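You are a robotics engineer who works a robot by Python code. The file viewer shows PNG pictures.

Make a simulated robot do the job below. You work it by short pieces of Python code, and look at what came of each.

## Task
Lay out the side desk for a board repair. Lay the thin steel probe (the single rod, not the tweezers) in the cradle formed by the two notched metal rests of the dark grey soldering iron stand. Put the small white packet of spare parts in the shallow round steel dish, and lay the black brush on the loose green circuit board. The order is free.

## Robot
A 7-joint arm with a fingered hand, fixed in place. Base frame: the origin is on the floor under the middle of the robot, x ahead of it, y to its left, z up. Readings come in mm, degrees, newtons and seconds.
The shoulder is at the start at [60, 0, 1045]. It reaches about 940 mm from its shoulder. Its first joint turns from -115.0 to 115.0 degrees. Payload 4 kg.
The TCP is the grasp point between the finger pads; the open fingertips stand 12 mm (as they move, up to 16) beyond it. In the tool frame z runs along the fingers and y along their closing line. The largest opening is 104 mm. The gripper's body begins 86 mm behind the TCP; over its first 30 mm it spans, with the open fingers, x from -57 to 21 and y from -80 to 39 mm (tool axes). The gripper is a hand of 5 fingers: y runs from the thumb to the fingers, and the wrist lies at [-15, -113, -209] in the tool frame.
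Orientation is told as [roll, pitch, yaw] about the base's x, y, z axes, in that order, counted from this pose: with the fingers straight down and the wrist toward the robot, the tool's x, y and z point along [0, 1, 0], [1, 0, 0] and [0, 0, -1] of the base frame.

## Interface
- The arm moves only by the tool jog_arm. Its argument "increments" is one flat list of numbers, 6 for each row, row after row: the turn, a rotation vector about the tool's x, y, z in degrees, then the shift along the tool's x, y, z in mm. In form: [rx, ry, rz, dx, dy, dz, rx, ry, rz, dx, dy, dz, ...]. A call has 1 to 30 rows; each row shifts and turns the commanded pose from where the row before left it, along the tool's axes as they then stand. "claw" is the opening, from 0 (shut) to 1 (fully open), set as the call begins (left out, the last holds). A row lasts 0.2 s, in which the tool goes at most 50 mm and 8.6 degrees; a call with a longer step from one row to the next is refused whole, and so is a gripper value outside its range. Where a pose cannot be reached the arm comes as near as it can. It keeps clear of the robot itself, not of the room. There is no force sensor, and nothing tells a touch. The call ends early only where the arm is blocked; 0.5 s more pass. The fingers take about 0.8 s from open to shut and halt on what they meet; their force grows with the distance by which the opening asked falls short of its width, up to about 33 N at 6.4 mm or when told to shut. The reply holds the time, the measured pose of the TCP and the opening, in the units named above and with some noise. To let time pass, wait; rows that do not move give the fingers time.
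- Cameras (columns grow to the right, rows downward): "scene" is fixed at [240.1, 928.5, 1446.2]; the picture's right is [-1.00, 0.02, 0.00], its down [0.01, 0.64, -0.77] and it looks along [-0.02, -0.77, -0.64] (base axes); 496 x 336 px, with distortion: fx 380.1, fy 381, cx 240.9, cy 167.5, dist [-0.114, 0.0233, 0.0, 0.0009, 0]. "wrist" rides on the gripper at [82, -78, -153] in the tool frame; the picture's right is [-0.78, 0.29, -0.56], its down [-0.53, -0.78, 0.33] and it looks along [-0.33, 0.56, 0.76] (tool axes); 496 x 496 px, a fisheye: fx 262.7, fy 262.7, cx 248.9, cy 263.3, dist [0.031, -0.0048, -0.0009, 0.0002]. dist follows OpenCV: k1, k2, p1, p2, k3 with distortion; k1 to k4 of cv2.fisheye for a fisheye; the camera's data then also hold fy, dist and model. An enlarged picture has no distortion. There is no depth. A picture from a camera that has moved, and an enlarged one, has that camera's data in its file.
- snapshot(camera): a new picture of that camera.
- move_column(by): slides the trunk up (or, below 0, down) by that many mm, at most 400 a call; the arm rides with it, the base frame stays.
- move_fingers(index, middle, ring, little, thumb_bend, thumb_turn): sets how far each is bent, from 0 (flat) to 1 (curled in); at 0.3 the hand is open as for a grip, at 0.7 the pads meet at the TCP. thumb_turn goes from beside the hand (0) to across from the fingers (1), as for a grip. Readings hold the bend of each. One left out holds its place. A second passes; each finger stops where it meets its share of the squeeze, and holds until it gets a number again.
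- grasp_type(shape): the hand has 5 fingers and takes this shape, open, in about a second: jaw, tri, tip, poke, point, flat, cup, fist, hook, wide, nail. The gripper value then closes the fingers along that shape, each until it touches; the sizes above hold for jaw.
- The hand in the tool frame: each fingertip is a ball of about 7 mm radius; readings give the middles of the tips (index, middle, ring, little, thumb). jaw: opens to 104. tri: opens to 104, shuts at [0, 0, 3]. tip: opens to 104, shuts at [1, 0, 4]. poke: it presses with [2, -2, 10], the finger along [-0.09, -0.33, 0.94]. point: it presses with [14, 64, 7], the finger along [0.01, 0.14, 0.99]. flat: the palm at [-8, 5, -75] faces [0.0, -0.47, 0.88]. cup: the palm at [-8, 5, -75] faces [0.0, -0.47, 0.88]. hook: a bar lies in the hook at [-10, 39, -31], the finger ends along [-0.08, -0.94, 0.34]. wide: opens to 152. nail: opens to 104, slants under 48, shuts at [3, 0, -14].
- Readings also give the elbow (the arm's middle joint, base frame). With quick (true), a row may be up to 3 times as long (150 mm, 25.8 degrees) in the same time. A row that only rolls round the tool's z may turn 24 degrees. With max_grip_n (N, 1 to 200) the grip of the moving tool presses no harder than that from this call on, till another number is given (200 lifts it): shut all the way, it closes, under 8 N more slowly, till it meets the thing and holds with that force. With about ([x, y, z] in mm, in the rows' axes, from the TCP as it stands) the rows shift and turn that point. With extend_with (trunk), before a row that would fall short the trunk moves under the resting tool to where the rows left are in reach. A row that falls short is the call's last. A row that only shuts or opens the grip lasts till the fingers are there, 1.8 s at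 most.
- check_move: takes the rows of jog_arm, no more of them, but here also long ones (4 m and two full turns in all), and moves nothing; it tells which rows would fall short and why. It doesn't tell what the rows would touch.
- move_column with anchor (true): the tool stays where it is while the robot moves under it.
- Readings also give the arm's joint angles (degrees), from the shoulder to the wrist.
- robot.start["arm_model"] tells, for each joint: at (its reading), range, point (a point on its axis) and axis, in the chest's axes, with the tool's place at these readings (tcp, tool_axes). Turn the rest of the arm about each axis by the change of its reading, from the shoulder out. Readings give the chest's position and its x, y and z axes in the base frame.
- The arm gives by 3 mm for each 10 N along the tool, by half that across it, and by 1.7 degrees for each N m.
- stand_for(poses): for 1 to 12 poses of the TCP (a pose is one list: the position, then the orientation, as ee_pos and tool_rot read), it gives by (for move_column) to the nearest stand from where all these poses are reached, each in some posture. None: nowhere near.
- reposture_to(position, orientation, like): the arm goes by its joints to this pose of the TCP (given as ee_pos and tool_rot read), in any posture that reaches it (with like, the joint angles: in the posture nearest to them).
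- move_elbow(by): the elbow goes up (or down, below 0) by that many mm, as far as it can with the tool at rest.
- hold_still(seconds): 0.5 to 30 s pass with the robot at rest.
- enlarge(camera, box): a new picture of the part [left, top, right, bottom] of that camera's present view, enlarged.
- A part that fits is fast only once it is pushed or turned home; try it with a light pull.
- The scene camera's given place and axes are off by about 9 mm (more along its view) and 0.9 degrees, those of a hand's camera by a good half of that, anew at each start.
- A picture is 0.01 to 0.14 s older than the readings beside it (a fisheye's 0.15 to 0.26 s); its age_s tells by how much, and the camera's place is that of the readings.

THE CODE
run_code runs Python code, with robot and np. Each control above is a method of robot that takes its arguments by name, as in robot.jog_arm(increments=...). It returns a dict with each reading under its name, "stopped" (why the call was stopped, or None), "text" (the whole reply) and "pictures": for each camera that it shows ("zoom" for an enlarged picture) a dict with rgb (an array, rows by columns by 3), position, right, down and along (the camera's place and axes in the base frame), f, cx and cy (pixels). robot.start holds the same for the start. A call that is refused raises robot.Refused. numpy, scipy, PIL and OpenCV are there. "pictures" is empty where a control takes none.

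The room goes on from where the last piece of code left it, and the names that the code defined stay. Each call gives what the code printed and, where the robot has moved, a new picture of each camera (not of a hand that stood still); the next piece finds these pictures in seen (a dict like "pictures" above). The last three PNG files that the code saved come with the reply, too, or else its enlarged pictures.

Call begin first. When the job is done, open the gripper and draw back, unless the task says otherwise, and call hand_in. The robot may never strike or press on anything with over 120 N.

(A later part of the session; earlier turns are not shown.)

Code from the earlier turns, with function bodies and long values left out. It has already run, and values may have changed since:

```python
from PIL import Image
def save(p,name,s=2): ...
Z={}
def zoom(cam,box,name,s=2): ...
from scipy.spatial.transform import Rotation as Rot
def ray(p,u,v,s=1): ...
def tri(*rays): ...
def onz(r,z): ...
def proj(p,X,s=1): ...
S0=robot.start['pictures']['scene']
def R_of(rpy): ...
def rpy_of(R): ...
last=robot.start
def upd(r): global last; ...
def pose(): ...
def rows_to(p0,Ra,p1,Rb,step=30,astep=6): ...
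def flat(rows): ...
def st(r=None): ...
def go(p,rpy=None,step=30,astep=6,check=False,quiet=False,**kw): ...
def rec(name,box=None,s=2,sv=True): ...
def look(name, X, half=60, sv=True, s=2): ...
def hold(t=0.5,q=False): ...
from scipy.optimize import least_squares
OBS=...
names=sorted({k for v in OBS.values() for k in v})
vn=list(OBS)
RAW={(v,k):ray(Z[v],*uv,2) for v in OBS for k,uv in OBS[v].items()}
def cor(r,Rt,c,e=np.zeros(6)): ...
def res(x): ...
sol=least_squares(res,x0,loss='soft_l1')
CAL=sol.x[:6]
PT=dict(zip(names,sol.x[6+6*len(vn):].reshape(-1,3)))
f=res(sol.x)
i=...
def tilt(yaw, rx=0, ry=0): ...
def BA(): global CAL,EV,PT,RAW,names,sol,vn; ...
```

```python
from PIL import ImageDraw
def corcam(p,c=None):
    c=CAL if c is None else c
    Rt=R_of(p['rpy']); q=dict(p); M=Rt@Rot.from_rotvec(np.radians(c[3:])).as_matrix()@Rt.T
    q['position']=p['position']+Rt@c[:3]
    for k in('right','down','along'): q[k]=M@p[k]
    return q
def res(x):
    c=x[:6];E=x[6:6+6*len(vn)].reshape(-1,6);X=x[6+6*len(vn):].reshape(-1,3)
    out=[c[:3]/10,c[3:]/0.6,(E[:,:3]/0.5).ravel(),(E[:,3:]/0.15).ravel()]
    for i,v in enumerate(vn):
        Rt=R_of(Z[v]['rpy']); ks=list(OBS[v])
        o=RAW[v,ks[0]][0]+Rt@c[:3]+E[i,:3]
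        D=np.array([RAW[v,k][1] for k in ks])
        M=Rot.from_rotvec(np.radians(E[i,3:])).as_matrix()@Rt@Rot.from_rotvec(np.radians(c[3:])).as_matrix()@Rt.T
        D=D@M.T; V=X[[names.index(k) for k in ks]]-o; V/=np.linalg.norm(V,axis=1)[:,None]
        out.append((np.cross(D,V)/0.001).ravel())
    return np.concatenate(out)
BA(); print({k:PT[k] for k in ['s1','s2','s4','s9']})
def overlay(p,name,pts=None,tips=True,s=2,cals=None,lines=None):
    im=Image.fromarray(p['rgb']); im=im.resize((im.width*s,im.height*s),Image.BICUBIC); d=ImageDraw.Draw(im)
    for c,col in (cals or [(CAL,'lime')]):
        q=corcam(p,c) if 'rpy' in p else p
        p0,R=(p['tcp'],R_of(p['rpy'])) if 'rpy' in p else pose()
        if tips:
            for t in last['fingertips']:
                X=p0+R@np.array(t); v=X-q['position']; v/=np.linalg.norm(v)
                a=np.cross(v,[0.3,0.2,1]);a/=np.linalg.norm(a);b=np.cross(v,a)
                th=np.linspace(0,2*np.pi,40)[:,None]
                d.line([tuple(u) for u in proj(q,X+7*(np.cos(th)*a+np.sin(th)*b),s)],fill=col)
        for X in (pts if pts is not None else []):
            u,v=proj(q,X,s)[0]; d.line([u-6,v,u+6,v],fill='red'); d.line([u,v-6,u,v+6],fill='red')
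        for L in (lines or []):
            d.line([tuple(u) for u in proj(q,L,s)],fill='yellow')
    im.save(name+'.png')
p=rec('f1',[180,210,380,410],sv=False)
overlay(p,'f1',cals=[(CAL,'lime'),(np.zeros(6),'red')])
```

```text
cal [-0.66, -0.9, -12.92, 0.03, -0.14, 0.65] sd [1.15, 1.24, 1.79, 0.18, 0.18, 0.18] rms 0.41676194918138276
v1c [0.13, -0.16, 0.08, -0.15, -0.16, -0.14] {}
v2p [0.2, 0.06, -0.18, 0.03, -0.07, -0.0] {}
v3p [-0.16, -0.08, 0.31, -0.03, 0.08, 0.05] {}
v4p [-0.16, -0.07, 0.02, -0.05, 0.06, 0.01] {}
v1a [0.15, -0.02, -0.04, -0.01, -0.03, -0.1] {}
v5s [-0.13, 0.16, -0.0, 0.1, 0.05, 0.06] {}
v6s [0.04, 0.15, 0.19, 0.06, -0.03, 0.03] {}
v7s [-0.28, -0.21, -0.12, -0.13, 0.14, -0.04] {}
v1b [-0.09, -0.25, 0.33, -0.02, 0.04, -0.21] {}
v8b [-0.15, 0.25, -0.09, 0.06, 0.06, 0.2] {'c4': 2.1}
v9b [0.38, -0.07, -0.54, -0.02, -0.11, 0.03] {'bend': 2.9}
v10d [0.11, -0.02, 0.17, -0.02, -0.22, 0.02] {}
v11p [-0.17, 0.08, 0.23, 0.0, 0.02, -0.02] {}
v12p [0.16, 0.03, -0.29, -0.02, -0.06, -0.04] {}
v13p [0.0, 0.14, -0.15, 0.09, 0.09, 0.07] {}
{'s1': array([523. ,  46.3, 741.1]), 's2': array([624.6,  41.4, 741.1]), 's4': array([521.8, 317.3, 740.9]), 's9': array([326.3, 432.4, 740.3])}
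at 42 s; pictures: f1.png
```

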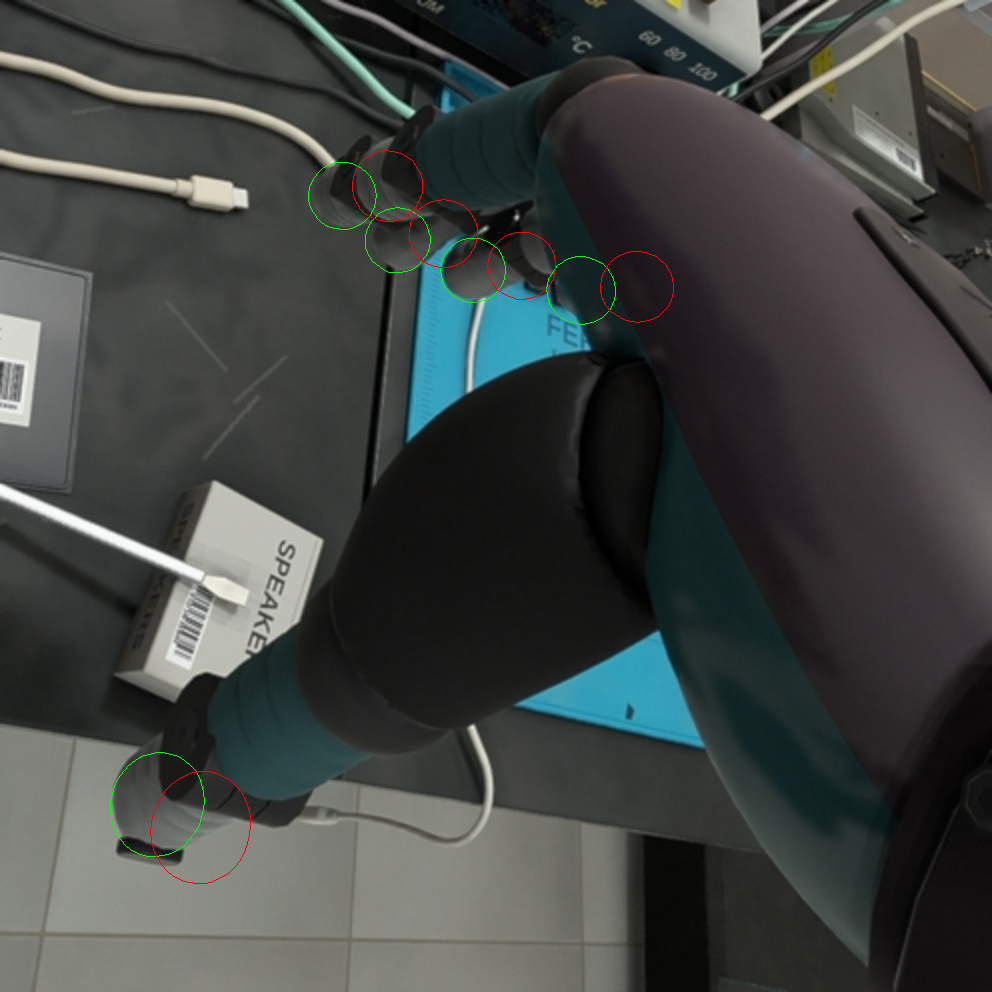

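```python
def claw(c,n=1,**kw):
    r=upd(robot.jog_arm(increments=[0.]*(6*n),claw=c,**kw)); return r
for sh in ['tri','tip','nail']:
    r=upd(robot.grasp_type(shape=sh)); print(sh,r['opening'],r['fingertips'],r['bend'])
    for c in [0.5,0.3,0.2,0.1,0.0]:
        r=claw(c,2); print('  ',c,r['opening'],r['fingertips'],r['bend'])
    hold(q=True); p=rec('sh_'+sh,[190,260,330,400],sv=False); overlay(p,'sh_'+sh)
```

```text
tri 101.8 [[8.6, 57.9, 2.4], [-9.6, 59.3, 3.8], [-25.5, -6.6, -49.3], [-36.9, -9.8, -55.8], [-0.1, -58.9, 1.9]] [0.31, 0.3, 0.92, 0.93, 0.3, 0.97]
   0.5 51.4 [[8.7, 33.4, 4.4], [-8.4, 32.3, 3.7], [-25.4, -6.8, -55.1], [-36.0, -8.1, -61.7], [-0.4, -34.3, 3.9]] [0.5, 0.5, 0.95, 0.96, 0.5, 1.0]
   0.3 30.0 [[9.0, 22.1, 4.4], [-9.4, 21.9, 5.0], [-25.1, -6.7, -55.7], [-36.0, -8.1, -61.7], [-0.4, -21.7, 3.4]] [0.58, 0.58, 0.95, 0.96, 0.59, 1.0]
   0.2 19.7 [[10.0, 17.0, 3.7], [-9.1, 17.0, 3.8], [-25.1, -6.7, -55.7], [-36.0, -8.1, -61.7], [0.0, -18.1, 3.2]] [0.62, 0.63, 0.95, 0.96, 0.63, 1.0]
   0.1 8.1 [[9.3, 11.8, 4.4], [-8.8, 11.9, 4.6], [-25.1, -6.7, -55.7], [-36.4, -8.4, -61.7], [0.4, -12.2, 3.2]] [0.66, 0.66, 0.95, 0.97, 0.67, 1.0]
   0.0 0.0 [[9.0, 1.2, 3.9], [-9.2, 2.1, 1.9], [-25.2, -6.9, -61.1], [-36.4, -7.5, -65.7], [-0.9, 1.0, 0.8]] [0.71, 0.72, 0.99, 0.99, 0.72, 1.0]
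tip 94.2 [[3.1, 50.5, 5.0], [-8.7, -5.2, -45.0], [-24.8, -5.6, -59.0], [-35.9, -8.2, -65.0], [-1.4, -52.6, 3.1]] [0.34, 0.92, 0.98, 0.98, 0.35, 0.99]
   0.5 51.4 [[0.6, 32.3, 4.3], [-9.1, -4.1, -47.0], [-24.4, -7.0, -54.9], [-35.9, -9.2, -62.9], [-0.5, -34.2, 3.1]] [0.5, 0.93, 0.95, 0.96, 0.5, 1.0]
   0.3 31.3 [[0.6, 23.2, 3.3], [-8.7, -3.6, -46.8], [-24.4, -7.0, -54.9], [-37.3, -7.3, -61.7], [0.1, -23.0, 3.2]] [0.58, 0.93, 0.95, 0.96, 0.58, 1.0]
   0.2 17.5 [[0.8, 15.6, 3.8], [-8.7, -3.7, -47.9], [-24.8, -7.1, -55.8], [-35.3, -7.7, -63.6], [0.6, -15.9, 3.0]] [0.64, 0.94, 0.95, 0.97, 0.63, 1.0]
   0.1 7.3 [[1.4, 11.9, 4.3], [-7.6, -3.3, -47.4], [-24.8, -7.1, -55.8], [-36.0, -7.7, -62.4], [-1.1, -13.0, 3.6]] [0.65, 0.93, 0.95, 0.96, 0.67, 1.0]
   0.0 0.0 [[6.0, -16.2, -5.7], [-8.6, -1.2, -53.1], [-25.2, -7.0, -61.1], [-35.6, -7.1, -67.0], [-5.8, 10.1, -5.2]] [0.78, 0.96, 0.99, 1.0, 0.77, 1.0]
nail 94.6 [[-0.5, 51.2, 4.0], [-8.9, -1.8, -48.7], [-25.0, -6.4, -58.6], [-37.4, -7.0, -64.1], [-2.2, -51.4, 3.8]] [0.34, 0.94, 0.98, 0.98, 0.34, 1.0]
   0.5 52.1 [[-0.2, 33.1, -11.2], [-8.6, -3.3, -46.3], [-24.6, -7.6, -54.4], [-35.4, -7.8, -62.3], [0.3, -33.9, -11.6]] [0.57, 0.93, 0.95, 0.96, 0.38, 1.0]
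   0.3 30.6 [[2.2, 21.6, -14.0], [-8.6, -3.3, -46.3], [-25.5, -7.0, -54.9], [-35.4, -7.8, -62.3], [1.7, -22.8, -15.8]] [0.7, 0.93, 0.95, 0.96, 0.5, 1.0]
   0.2 20.8 [[3.4, 17.5, -13.5], [-8.8, -4.4, -47.2], [-25.5, -7.0, -54.9], [-35.4, -7.8, -62.3], [3.3, -17.8, -14.8]] [0.72, 0.93, 0.95, 0.96, 0.5, 1.0]
   0.1 9.9 [[2.8, 12.8, -13.9], [-9.3, -4.3, -46.8], [-23.9, -6.9, -56.6], [-35.4, -7.8, -62.3], [1.3, -12.8, -15.3]] [0.74, 0.93, 0.95, 0.96, 0.5, 1.0]
   0.0 0.0 [[3.2, 2.7, -13.9], [-9.2, -3.6, -52.7], [-25.1, -7.2, -60.6], [-36.1, -7.7, -65.9], [3.2, -6.1, -15.2]] [0.77, 0.96, 0.98, 0.99, 0.52, 1.0]
at 69 s; pictures: scene, wrist, sh_tri.png, sh_tip.png, sh_nail.png
```

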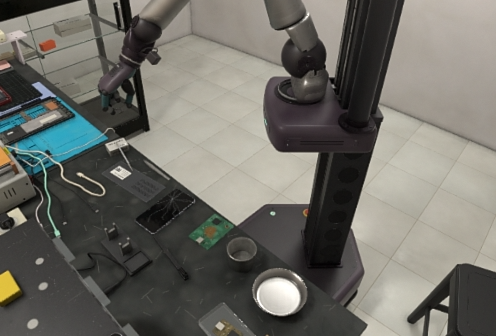

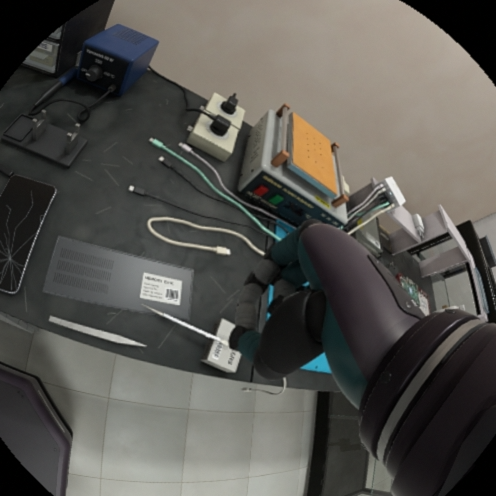

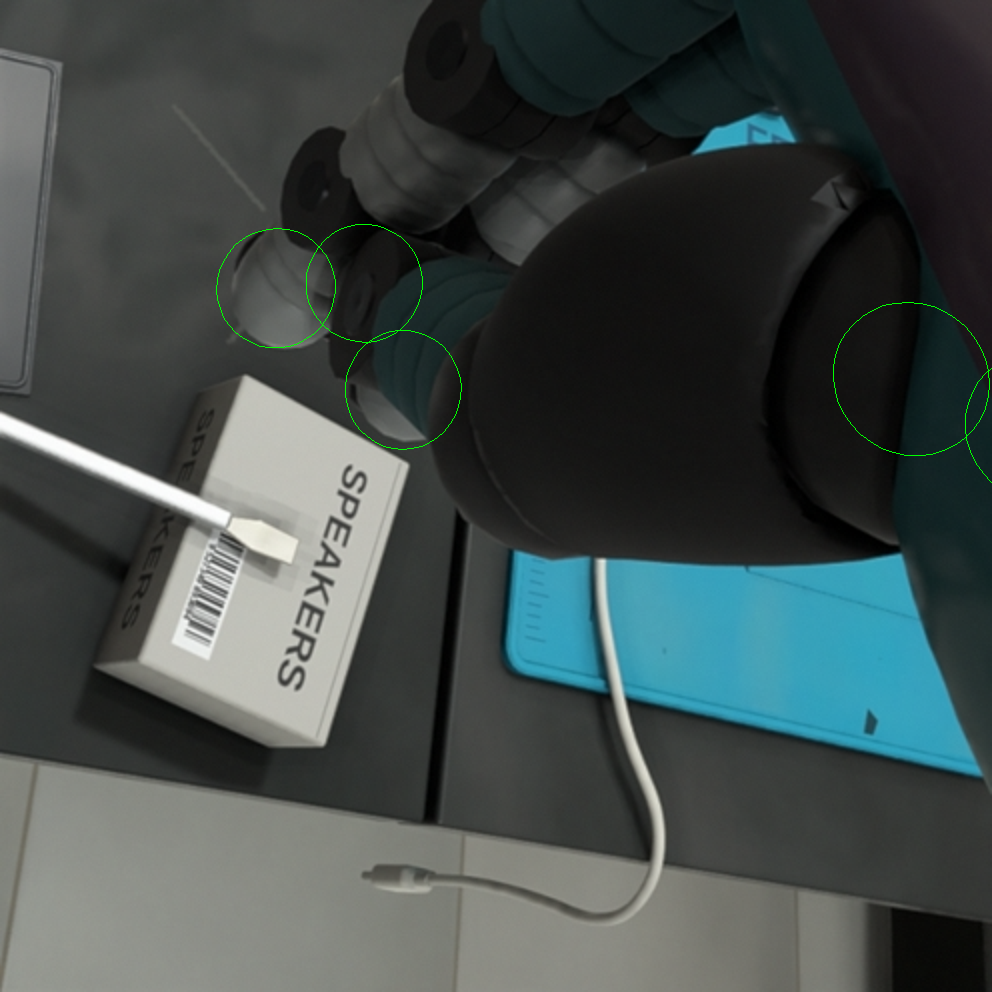

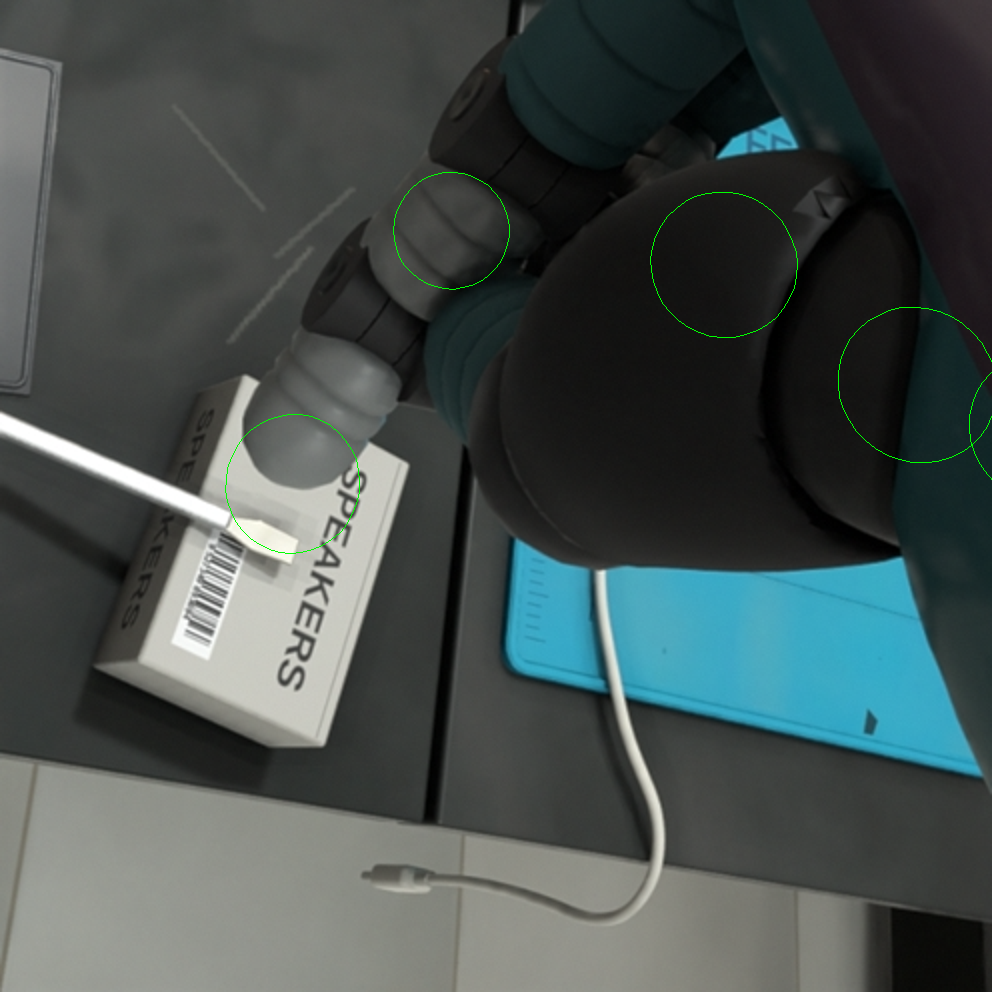

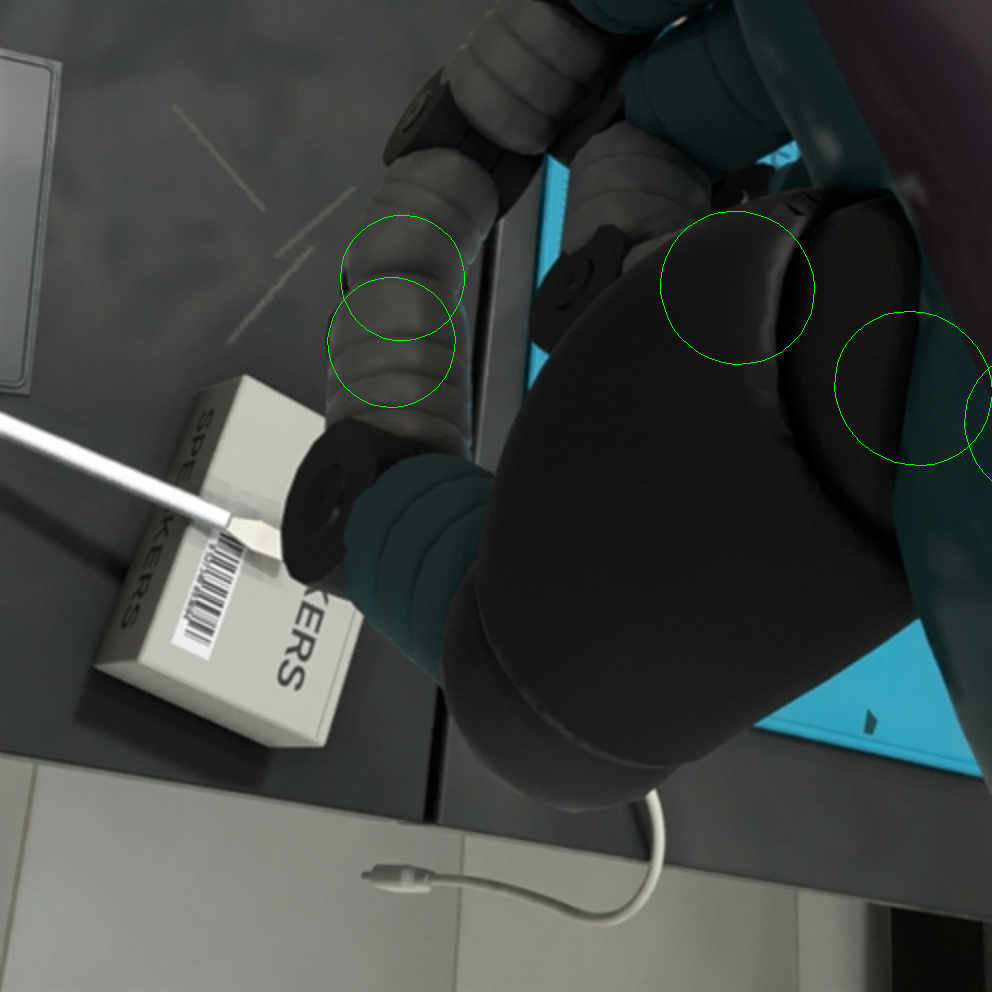

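```python
st()
upd(robot.grasp_type(shape='tri')); claw(0.28,2,max_grip_n=6)
def avgpose(n=3):
    P=[];Q=[]
    for i in range(n):
        r=hold(0.5,q=True); P.append(r['ee_pos']); Q.append(r['tool_rot'])
    last['ee_pos']=list(np.round(np.mean(P,0),2)); last['tool_rot']=list(np.round(np.mean(Q,0),2))
def fine(p,rpy,n=2,tol=0.6,**kw):
    for i in range(n):
        avgpose(2); p0,R=pose()
        e=np.linalg.norm(p0-np.array(p)); a=np.degrees(Rot.from_matrix(R.T@R_of(rpy)).magnitude())
        if e<tol and a<0.4: break
        go(p,rpy,quiet=True,step=8,**kw)
    else: avgpose(2)
    print('fine',np.array(last['ee_pos']),np.array(last['tool_rot']),'err',np.array(last['ee_pos'])-p,'open',last['opening'],'J',last['joint angles'])
xa=PT['sh1']-PT['sh2']; xa/=np.linalg.norm(xa)
ya=np.array([xa[1],-xa[0],0]); ya/=np.linalg.norm(ya); za=np.cross(xa,ya)
RG=np.stack([xa,ya,za],1); rg=rpy_of(RG); MID=(PT['sh1']+PT['sh2'])/2
print(rg,MID,np.round(RG,3).tolist())
G=MID-2.5*za
go(G,rg,check=True)
go(G-45*za,rg,step=20); fine(G-45*za,rg)
p=look('g1',MID,80,sv=False); overlay(p,'g1',pts=[PT[k] for k in['tip','sh1','sh2','end','BL','BR']]+[MID])
zoom('scene',[85,95,165,185],'a')
```

```text
t 68.7 pos [549.0, 50.0, 900.0] rot [0.2, -0.1, 32.9] open 0.0 stopped None J [-1.0, 26.4, -5.5, 109.0, 62.5, 26.7, -89.2]
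[-12.3   0.   33.2] [568.9  47.1 758.4] [[-0.536, 0.836, 0.116], [0.817, 0.548, -0.177], [-0.212, 0.0, -0.977]]
every row is in reach
fingertips at the last pose, as now bent (base frame): [[583.0, 67.0, 755.0], [592.0, 52.0, 758.0], [570.0, 34.0, 820.0], [574.0, 26.0, 829.0], [550.0, 35.0, 757.0]]
t 75.7 pos [563.3, 56.1, 804.4] rot [-12.4, 0.0, 33.1] open 30.6 stopped None J [-8.7, 39.0, -7.2, 111.9, 126.0, 15.4, -155.3]
fine [564.5  54.8 803.6] [-12.   -0.1  33.1] err [ 1.2 -0.8 -1.2] open 30.6 J [-8.7, 39.1, -7.5, 111.6, 124.1, 15.7, -153.2]
at 80 s; pictures: scene, wrist, g1.png, a.png
```

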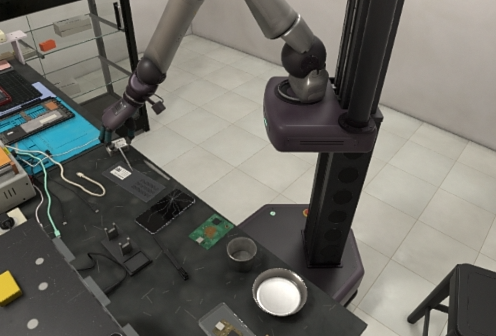

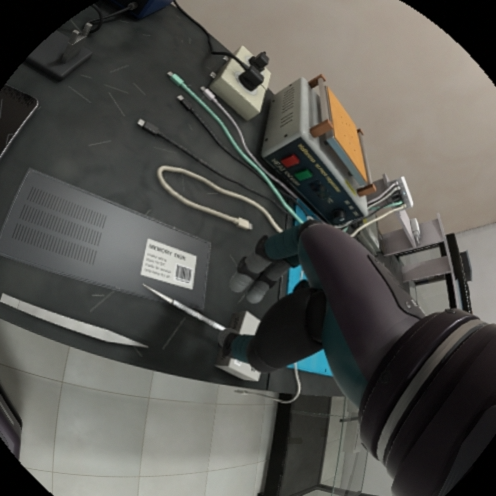

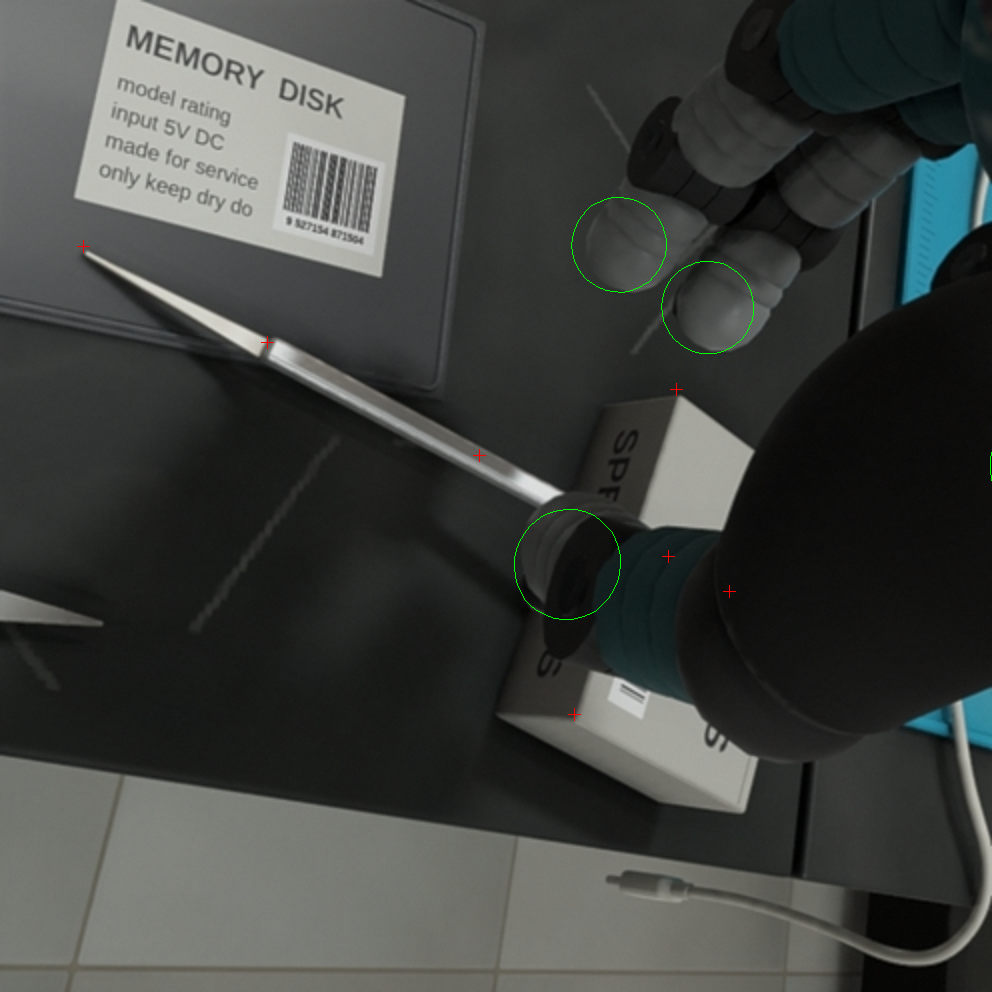

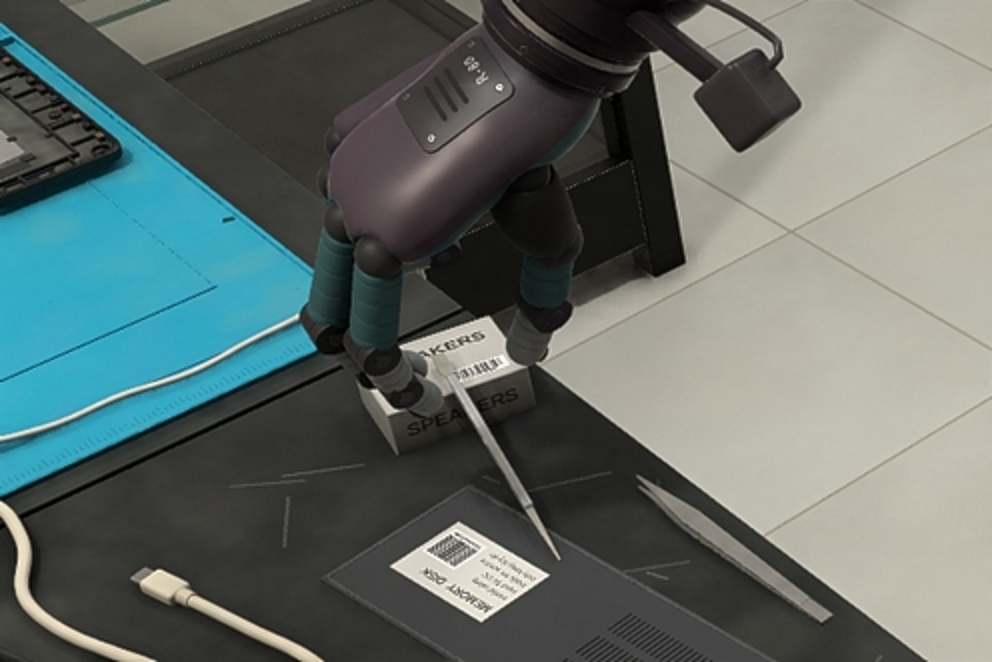

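```python
G=MID-3.3*za-0.5*ya
go(G-15*za,rg,step=10); avgpose(2); print(np.array(last['ee_pos'])-(G-15*za))
go(G,rg,step=5); fine(G,rg,n=1,tol=0.8)
p0,R=pose(); print('rod mid in tool',R.T@(MID-p0), last['fingertips'])
p=look('g2',MID,70,sv=False); overlay(p,'g2',pts=[PT[k] for k in['tip','sh1','sh2','end','BL','BR']]+[MID])
zoom('scene',[95,120,155,180],'a')
```

```text
t 81.0 pos [566.9, 50.7, 776.9] rot [-12.3, 0.2, 33.0] open 30.6 stopped None J [-14.0, 44.3, -14.5, 110.5, 127.6, 20.9, -153.9]
[0.6 0.7 0.6]
t 83.9 pos [567.9, 47.9, 761.7] rot [-12.0, 0.0, 33.0] open 30.6 stopped None J [-17.4, 47.8, -19.5, 109.8, 127.8, 25.3, -151.5]
fine [567.7  47.4 761.2] [-12.2  -0.4  33.6] err [-0.4 -0.  -0.4] open 30.6 J [-17.7, 48.0, -20.0, 110.0, 128.5, 26.2, -152.5]
rod mid in tool [-0.2  0.8  3. ] [[8.8, 22.5, 3.9], [-8.7, 21.6, 4.2], [-24.9, -7.3, -56.5], [-36.1, -7.7, -62.0], [-0.3, -23.3, 3.2]]
at 86 s; pictures: scene, wrist, g2.png, a.png
```

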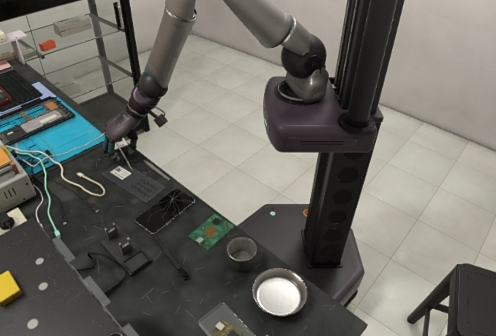

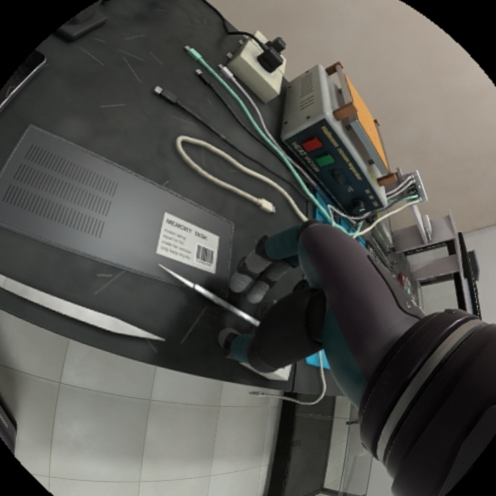

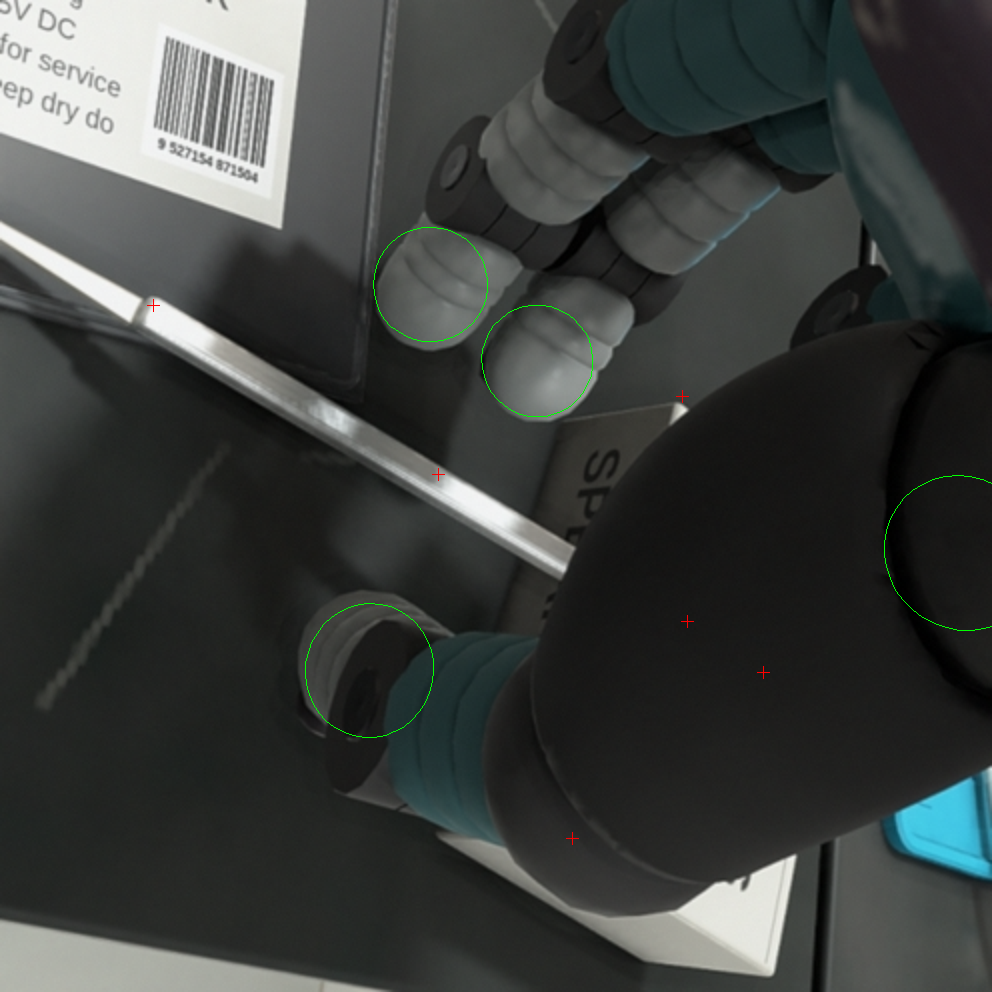

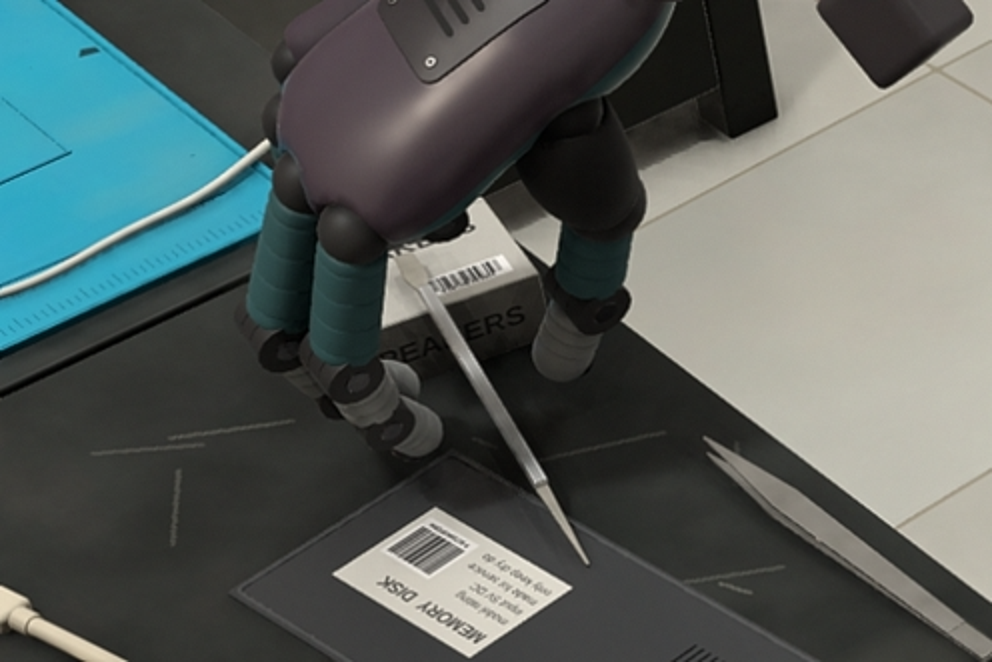

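```python
r=claw(0.13,2,max_grip_n=6); print(r['opening'],r['fingertips'])
p=look('g3',MID,70,sv=False); overlay(p,'g3',pts=[PT[k] for k in['tip','sh1']]+[MID])
r=claw(0.0,3,max_grip_n=6); print(r['opening'],r['fingertips'])
r=hold(); print(r['opening'],r['fingertips'],r['bend'])
p=look('g4',MID,70,sv=False); overlay(p,'g4',pts=[PT[k] for k in['tip','sh1']]+[MID])
zoom('scene',[95,120,155,180],'a')
```

```text
11.7 [[9.1, 13.9, 3.9], [-8.9, 13.9, 4.2], [-24.9, -5.8, -55.3], [-36.7, -8.1, -61.7], [-0.2, -14.6, 3.8]]
0.0 [[9.4, 2.9, 3.8], [-9.1, 8.2, 3.3], [-25.0, -7.9, -60.4], [-35.1, -8.0, -66.5], [-1.2, -8.9, 3.0]]
t 90.5 pos [567.7, 47.4, 761.3] rot [-12.2, -0.4, 33.6] open 0.0 stopped None J [-17.7, 48.1, -20.0, 110.0, 128.5, 26.2, -152.5]
0.0 [[9.5, 4.0, 4.5], [-9.1, 8.2, 3.3], [-24.4, -6.9, -62.3], [-36.1, -7.5, -69.3], [-1.2, -8.9, 3.0]] [0.68, 0.69, 1.0, 1.0, 0.7, 1.0]
at 90 s; pictures: scene, wrist, g3.png, g4.png, a.png
```

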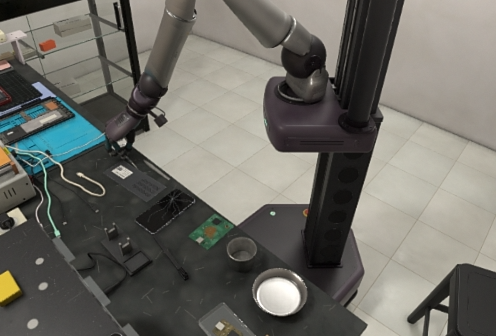

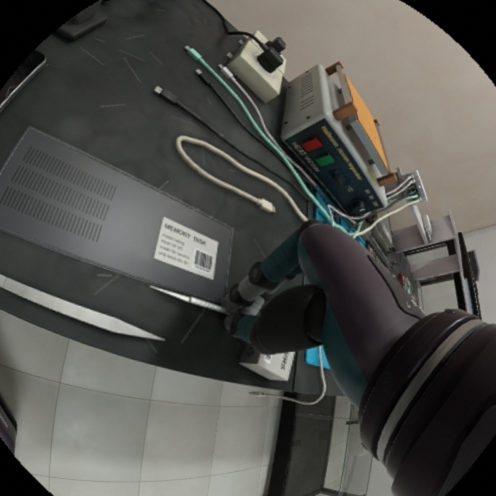

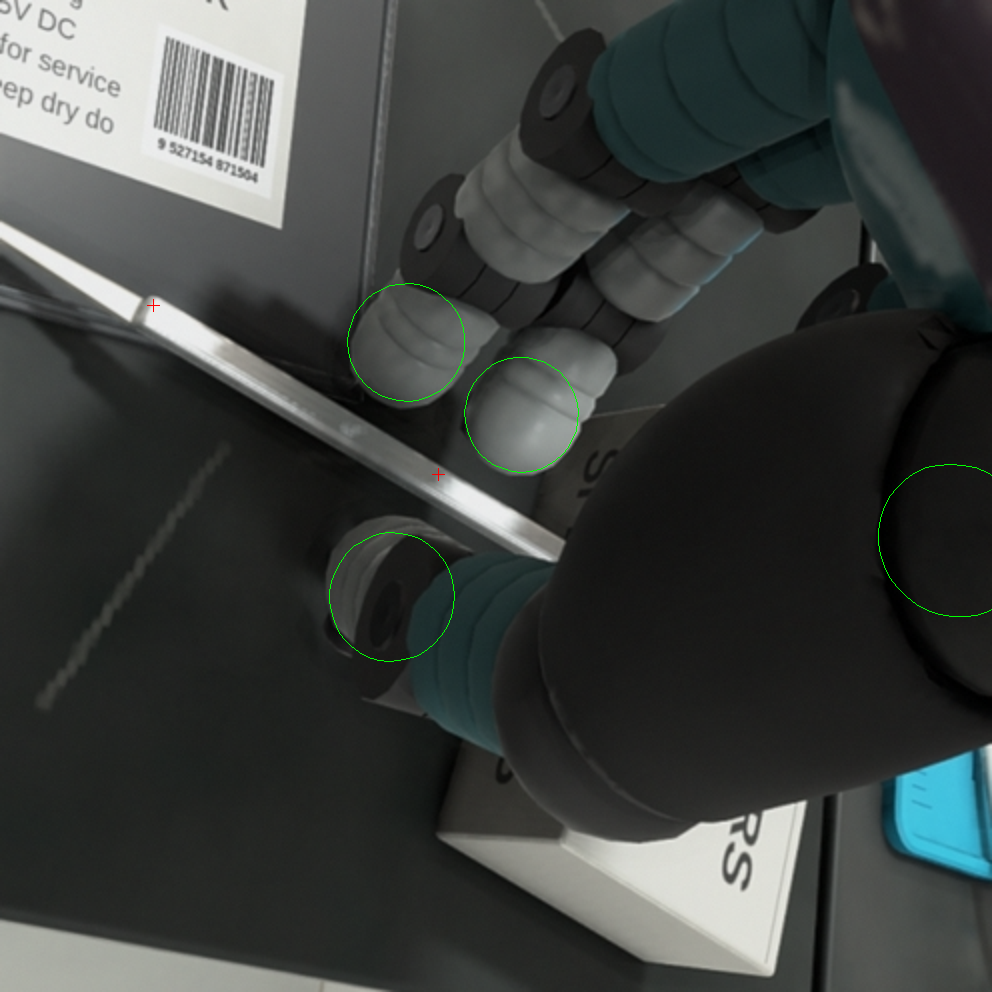

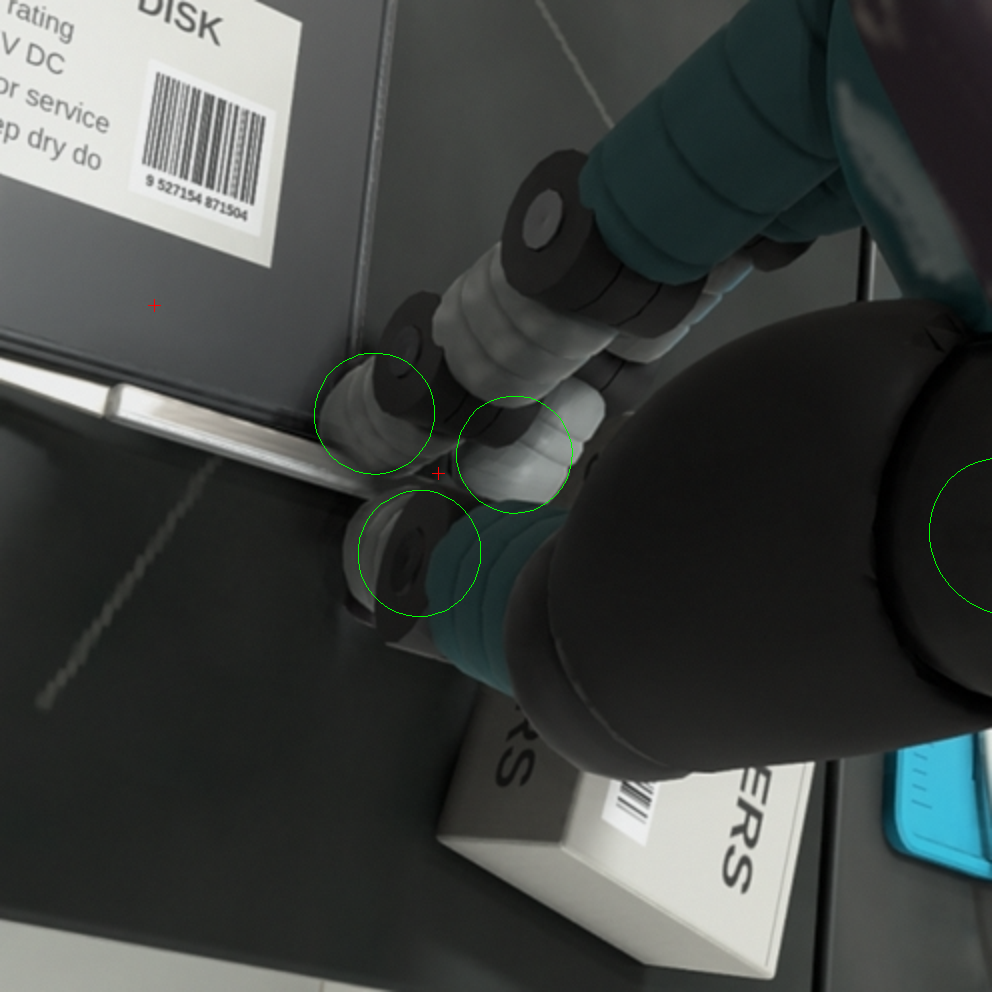

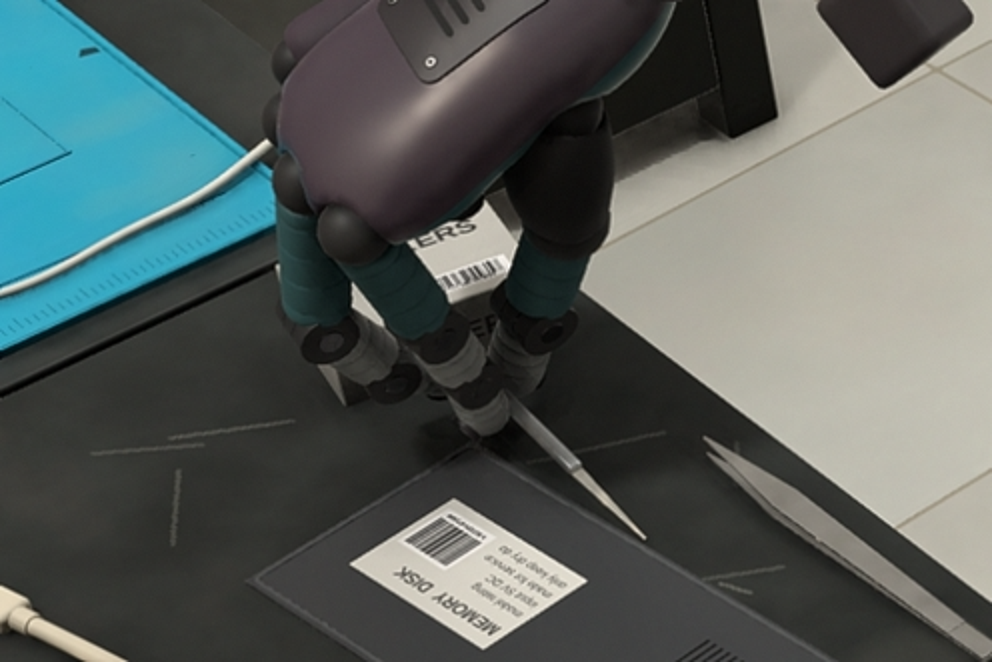

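```python
p0,R=pose()
go(p0+[0,0,12],step=4); r=hold(); print(r['fingertips'])
p=look('g5',p0+[0,0,12]+25*xa,75,sv=False); overlay(p,'g5')
zoom('scene',[95,120,155,180],'a')
```

```text
t 91.6 pos [566.5, 47.3, 773.0] rot [-12.4, -0.3, 33.6] open 0.0 stopped None J [-17.2, 45.8, -19.5, 110.6, 125.8, 24.9, -150.6]
t 92.1 pos [566.5, 47.3, 773.0] rot [-12.3, -0.3, 33.6] open 0.0 stopped None J [-17.2, 45.8, -19.5, 110.6, 125.8, 24.9, -150.6]
[[9.5, 4.0, 4.5], [-9.1, 8.2, 3.3], [-25.0, -3.2, -65.9], [-37.4, -4.2, -71.4], [-1.2, -8.9, 3.0]]
at 92 s; pictures: scene, wrist, g5.png, a.png
```

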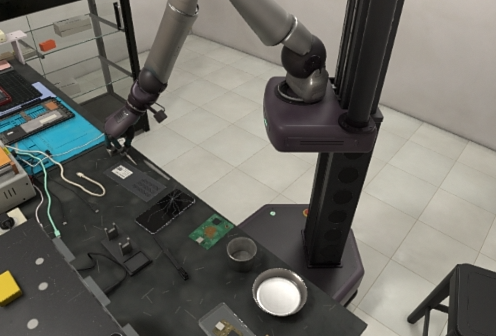

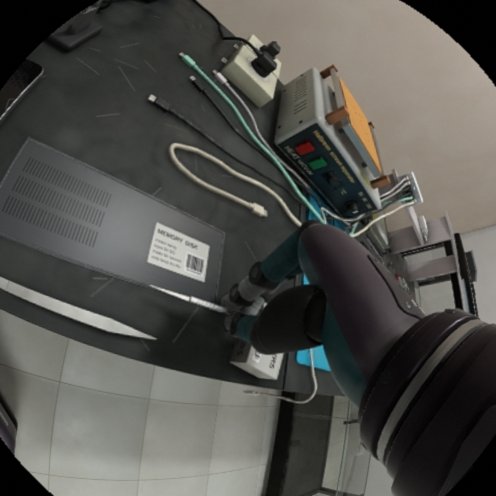

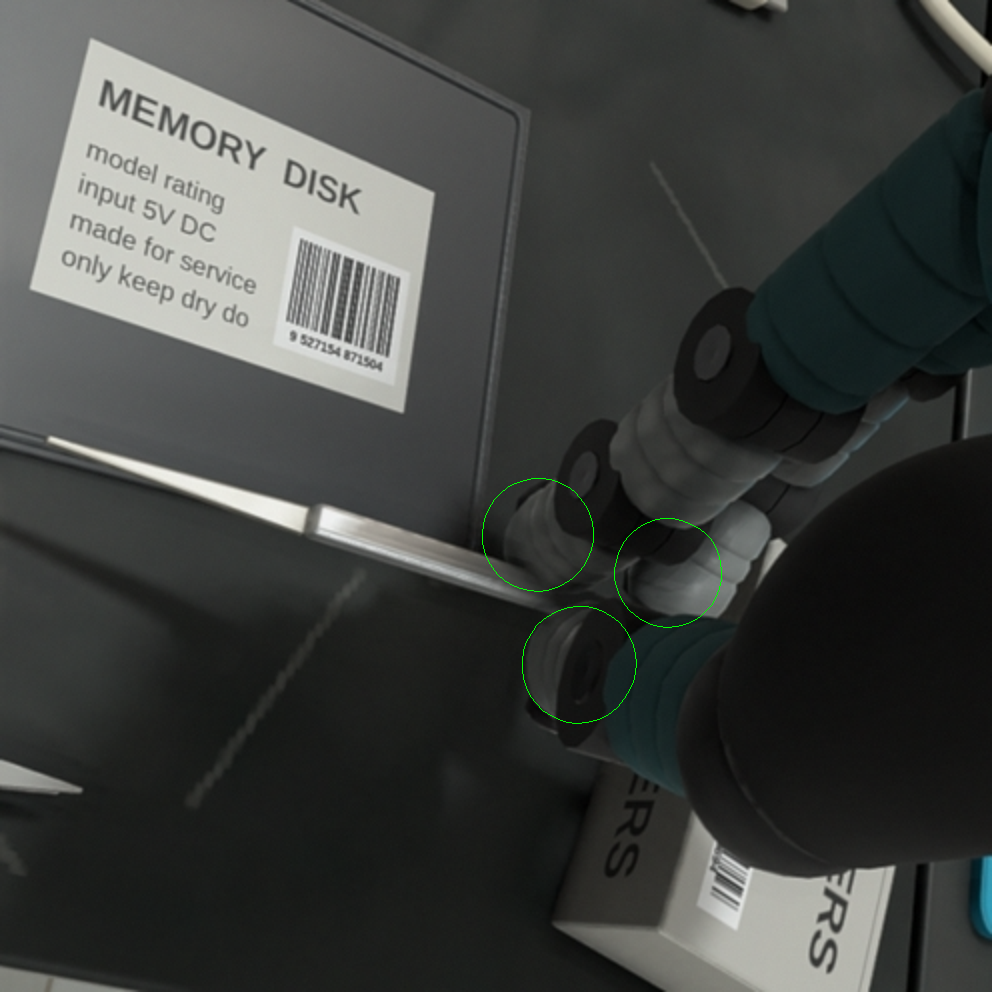

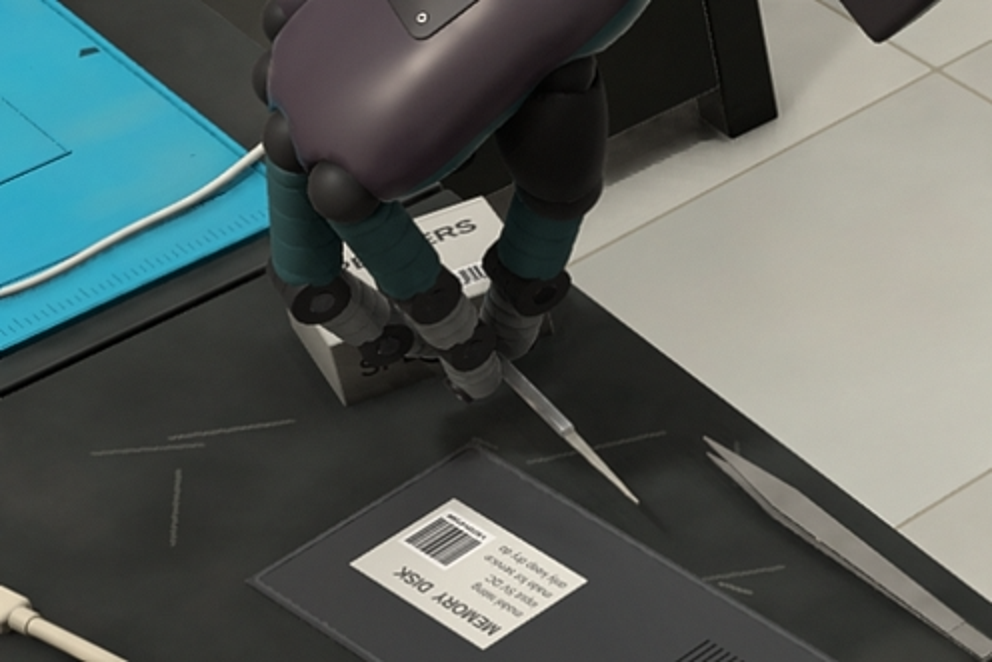

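```python
p0,R=pose()
go(p0+[0,0,45],step=8)
go([540,150,840],[0,0,33],step=12,astep=2); r=hold(); print(r['fingertips'])
SO=[([95,130,175,200],dict(tip=(479,388),tw=(582,281),TL=(211,131),TR=(388,73),BR=(438,141),BL=(259,203),L1=(380,469),L2=(261,397),L3=(351,340),L4=(466,409),sh1=(441,321))),
([75,210,165,290],dict(C=(389,154),D=(456,114),A=(503,274),B=(572,231))),
([150,200,240,290],dict(P2=(452,263),P1=(592,362),P4=(785,183),P3=(645,96),btn=(732,188),s8=(565,491),s9=(500,506),s10=(812,245)))]
SR=[]
for box,o in SO:
    p=robot.enlarge(camera='scene',box=box)['pictures']['zoom']
    for k,uv in o.items(): SR.append((k,ray(p,*uv,2)))
def sres(c):
    M=Rot.from_rotvec(np.radians(c[3:])).as_matrix(); out=[c[:3]/10,c[3:]/1.]
    for k,(o,d) in SR:
        v=PT[k]-o-c[:3]; v/=np.linalg.norm(v); out.append(np.cross(M@d,v)/0.0006)
    return np.concatenate(out)
ss=least_squares(sres,np.zeros(6),loss='soft_l1'); SC=ss.x; print(np.round(SC,2).tolist(),np.linalg.norm(ss.fun[6:].reshape(-1,3),axis=1))
def scam(p):
    q=dict(p); M=Rot.from_rotvec(np.radians(SC[3:])).as_matrix(); q['position']=p['position']+SC[:3]
    for k in('right','down','along'): q[k]=M@p[k]
    return q
def szoom(name,X,half=35,s=2):
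    u,v=proj(scam(S0),X)[0]; u=int(np.clip(u,half*1.48,496-half*1.48)); v=int(np.clip(v,half,336-half))
    p=scam(robot.enlarge(camera='scene',box=[int(u-half*1.47),v-half,int(u+half*1.47),v+half])['pictures']['zoom']); Z[name]=p; save(p,name+'.png',s); return p
def wray(n,u,v): return ray(corcam(Z[n]),u,v,2)
def sray(n,u,v): return ray(Z[n],u,v,2)
p0,R=pose()
p=look('h1',p0+R@[25,0,0],75); szoom('h1s',p0)
```

```text
t 93.9 pos [566.5, 47.2, 818.5] rot [-12.5, -0.2, 33.7] open 0.0 stopped None J [-13.4, 37.9, -14.7, 111.4, 113.1, 18.6, -141.3]
t 96.4 pos [540.5, 149.7, 839.8] rot [0.0, 0.1, 33.1] open 0.0 stopped None J [-14.1, 34.2, -4.2, 110.3, 89.0, 15.2, -105.8]
t 96.9 pos [540.4, 149.9, 839.8] rot [0.0, 0.1, 33.1] open 0.0 stopped None J [-14.1, 34.2, -4.2, 110.3, 89.0, 15.2, -105.8]
[[8.8, 4.6, 5.3], [-9.0, 7.4, 4.5], [-25.0, -3.2, -65.9], [-37.4, -4.2, -71.4], [0.5, -8.4, 4.0]]
[-3.65, -5.24, -2.15, -0.06, 0.53, 0.82] [0.4 1.3 1.4 1.3 0.7 1.  1.4 0.3 0.9 0.8 0.9 0.6 0.7 0.8 0.4 0.6 1.2 2.  1.4 1.1 1.5 0.2 0.7]
at 97 s; pictures: scene, wrist, h1.png, h1s.png
```

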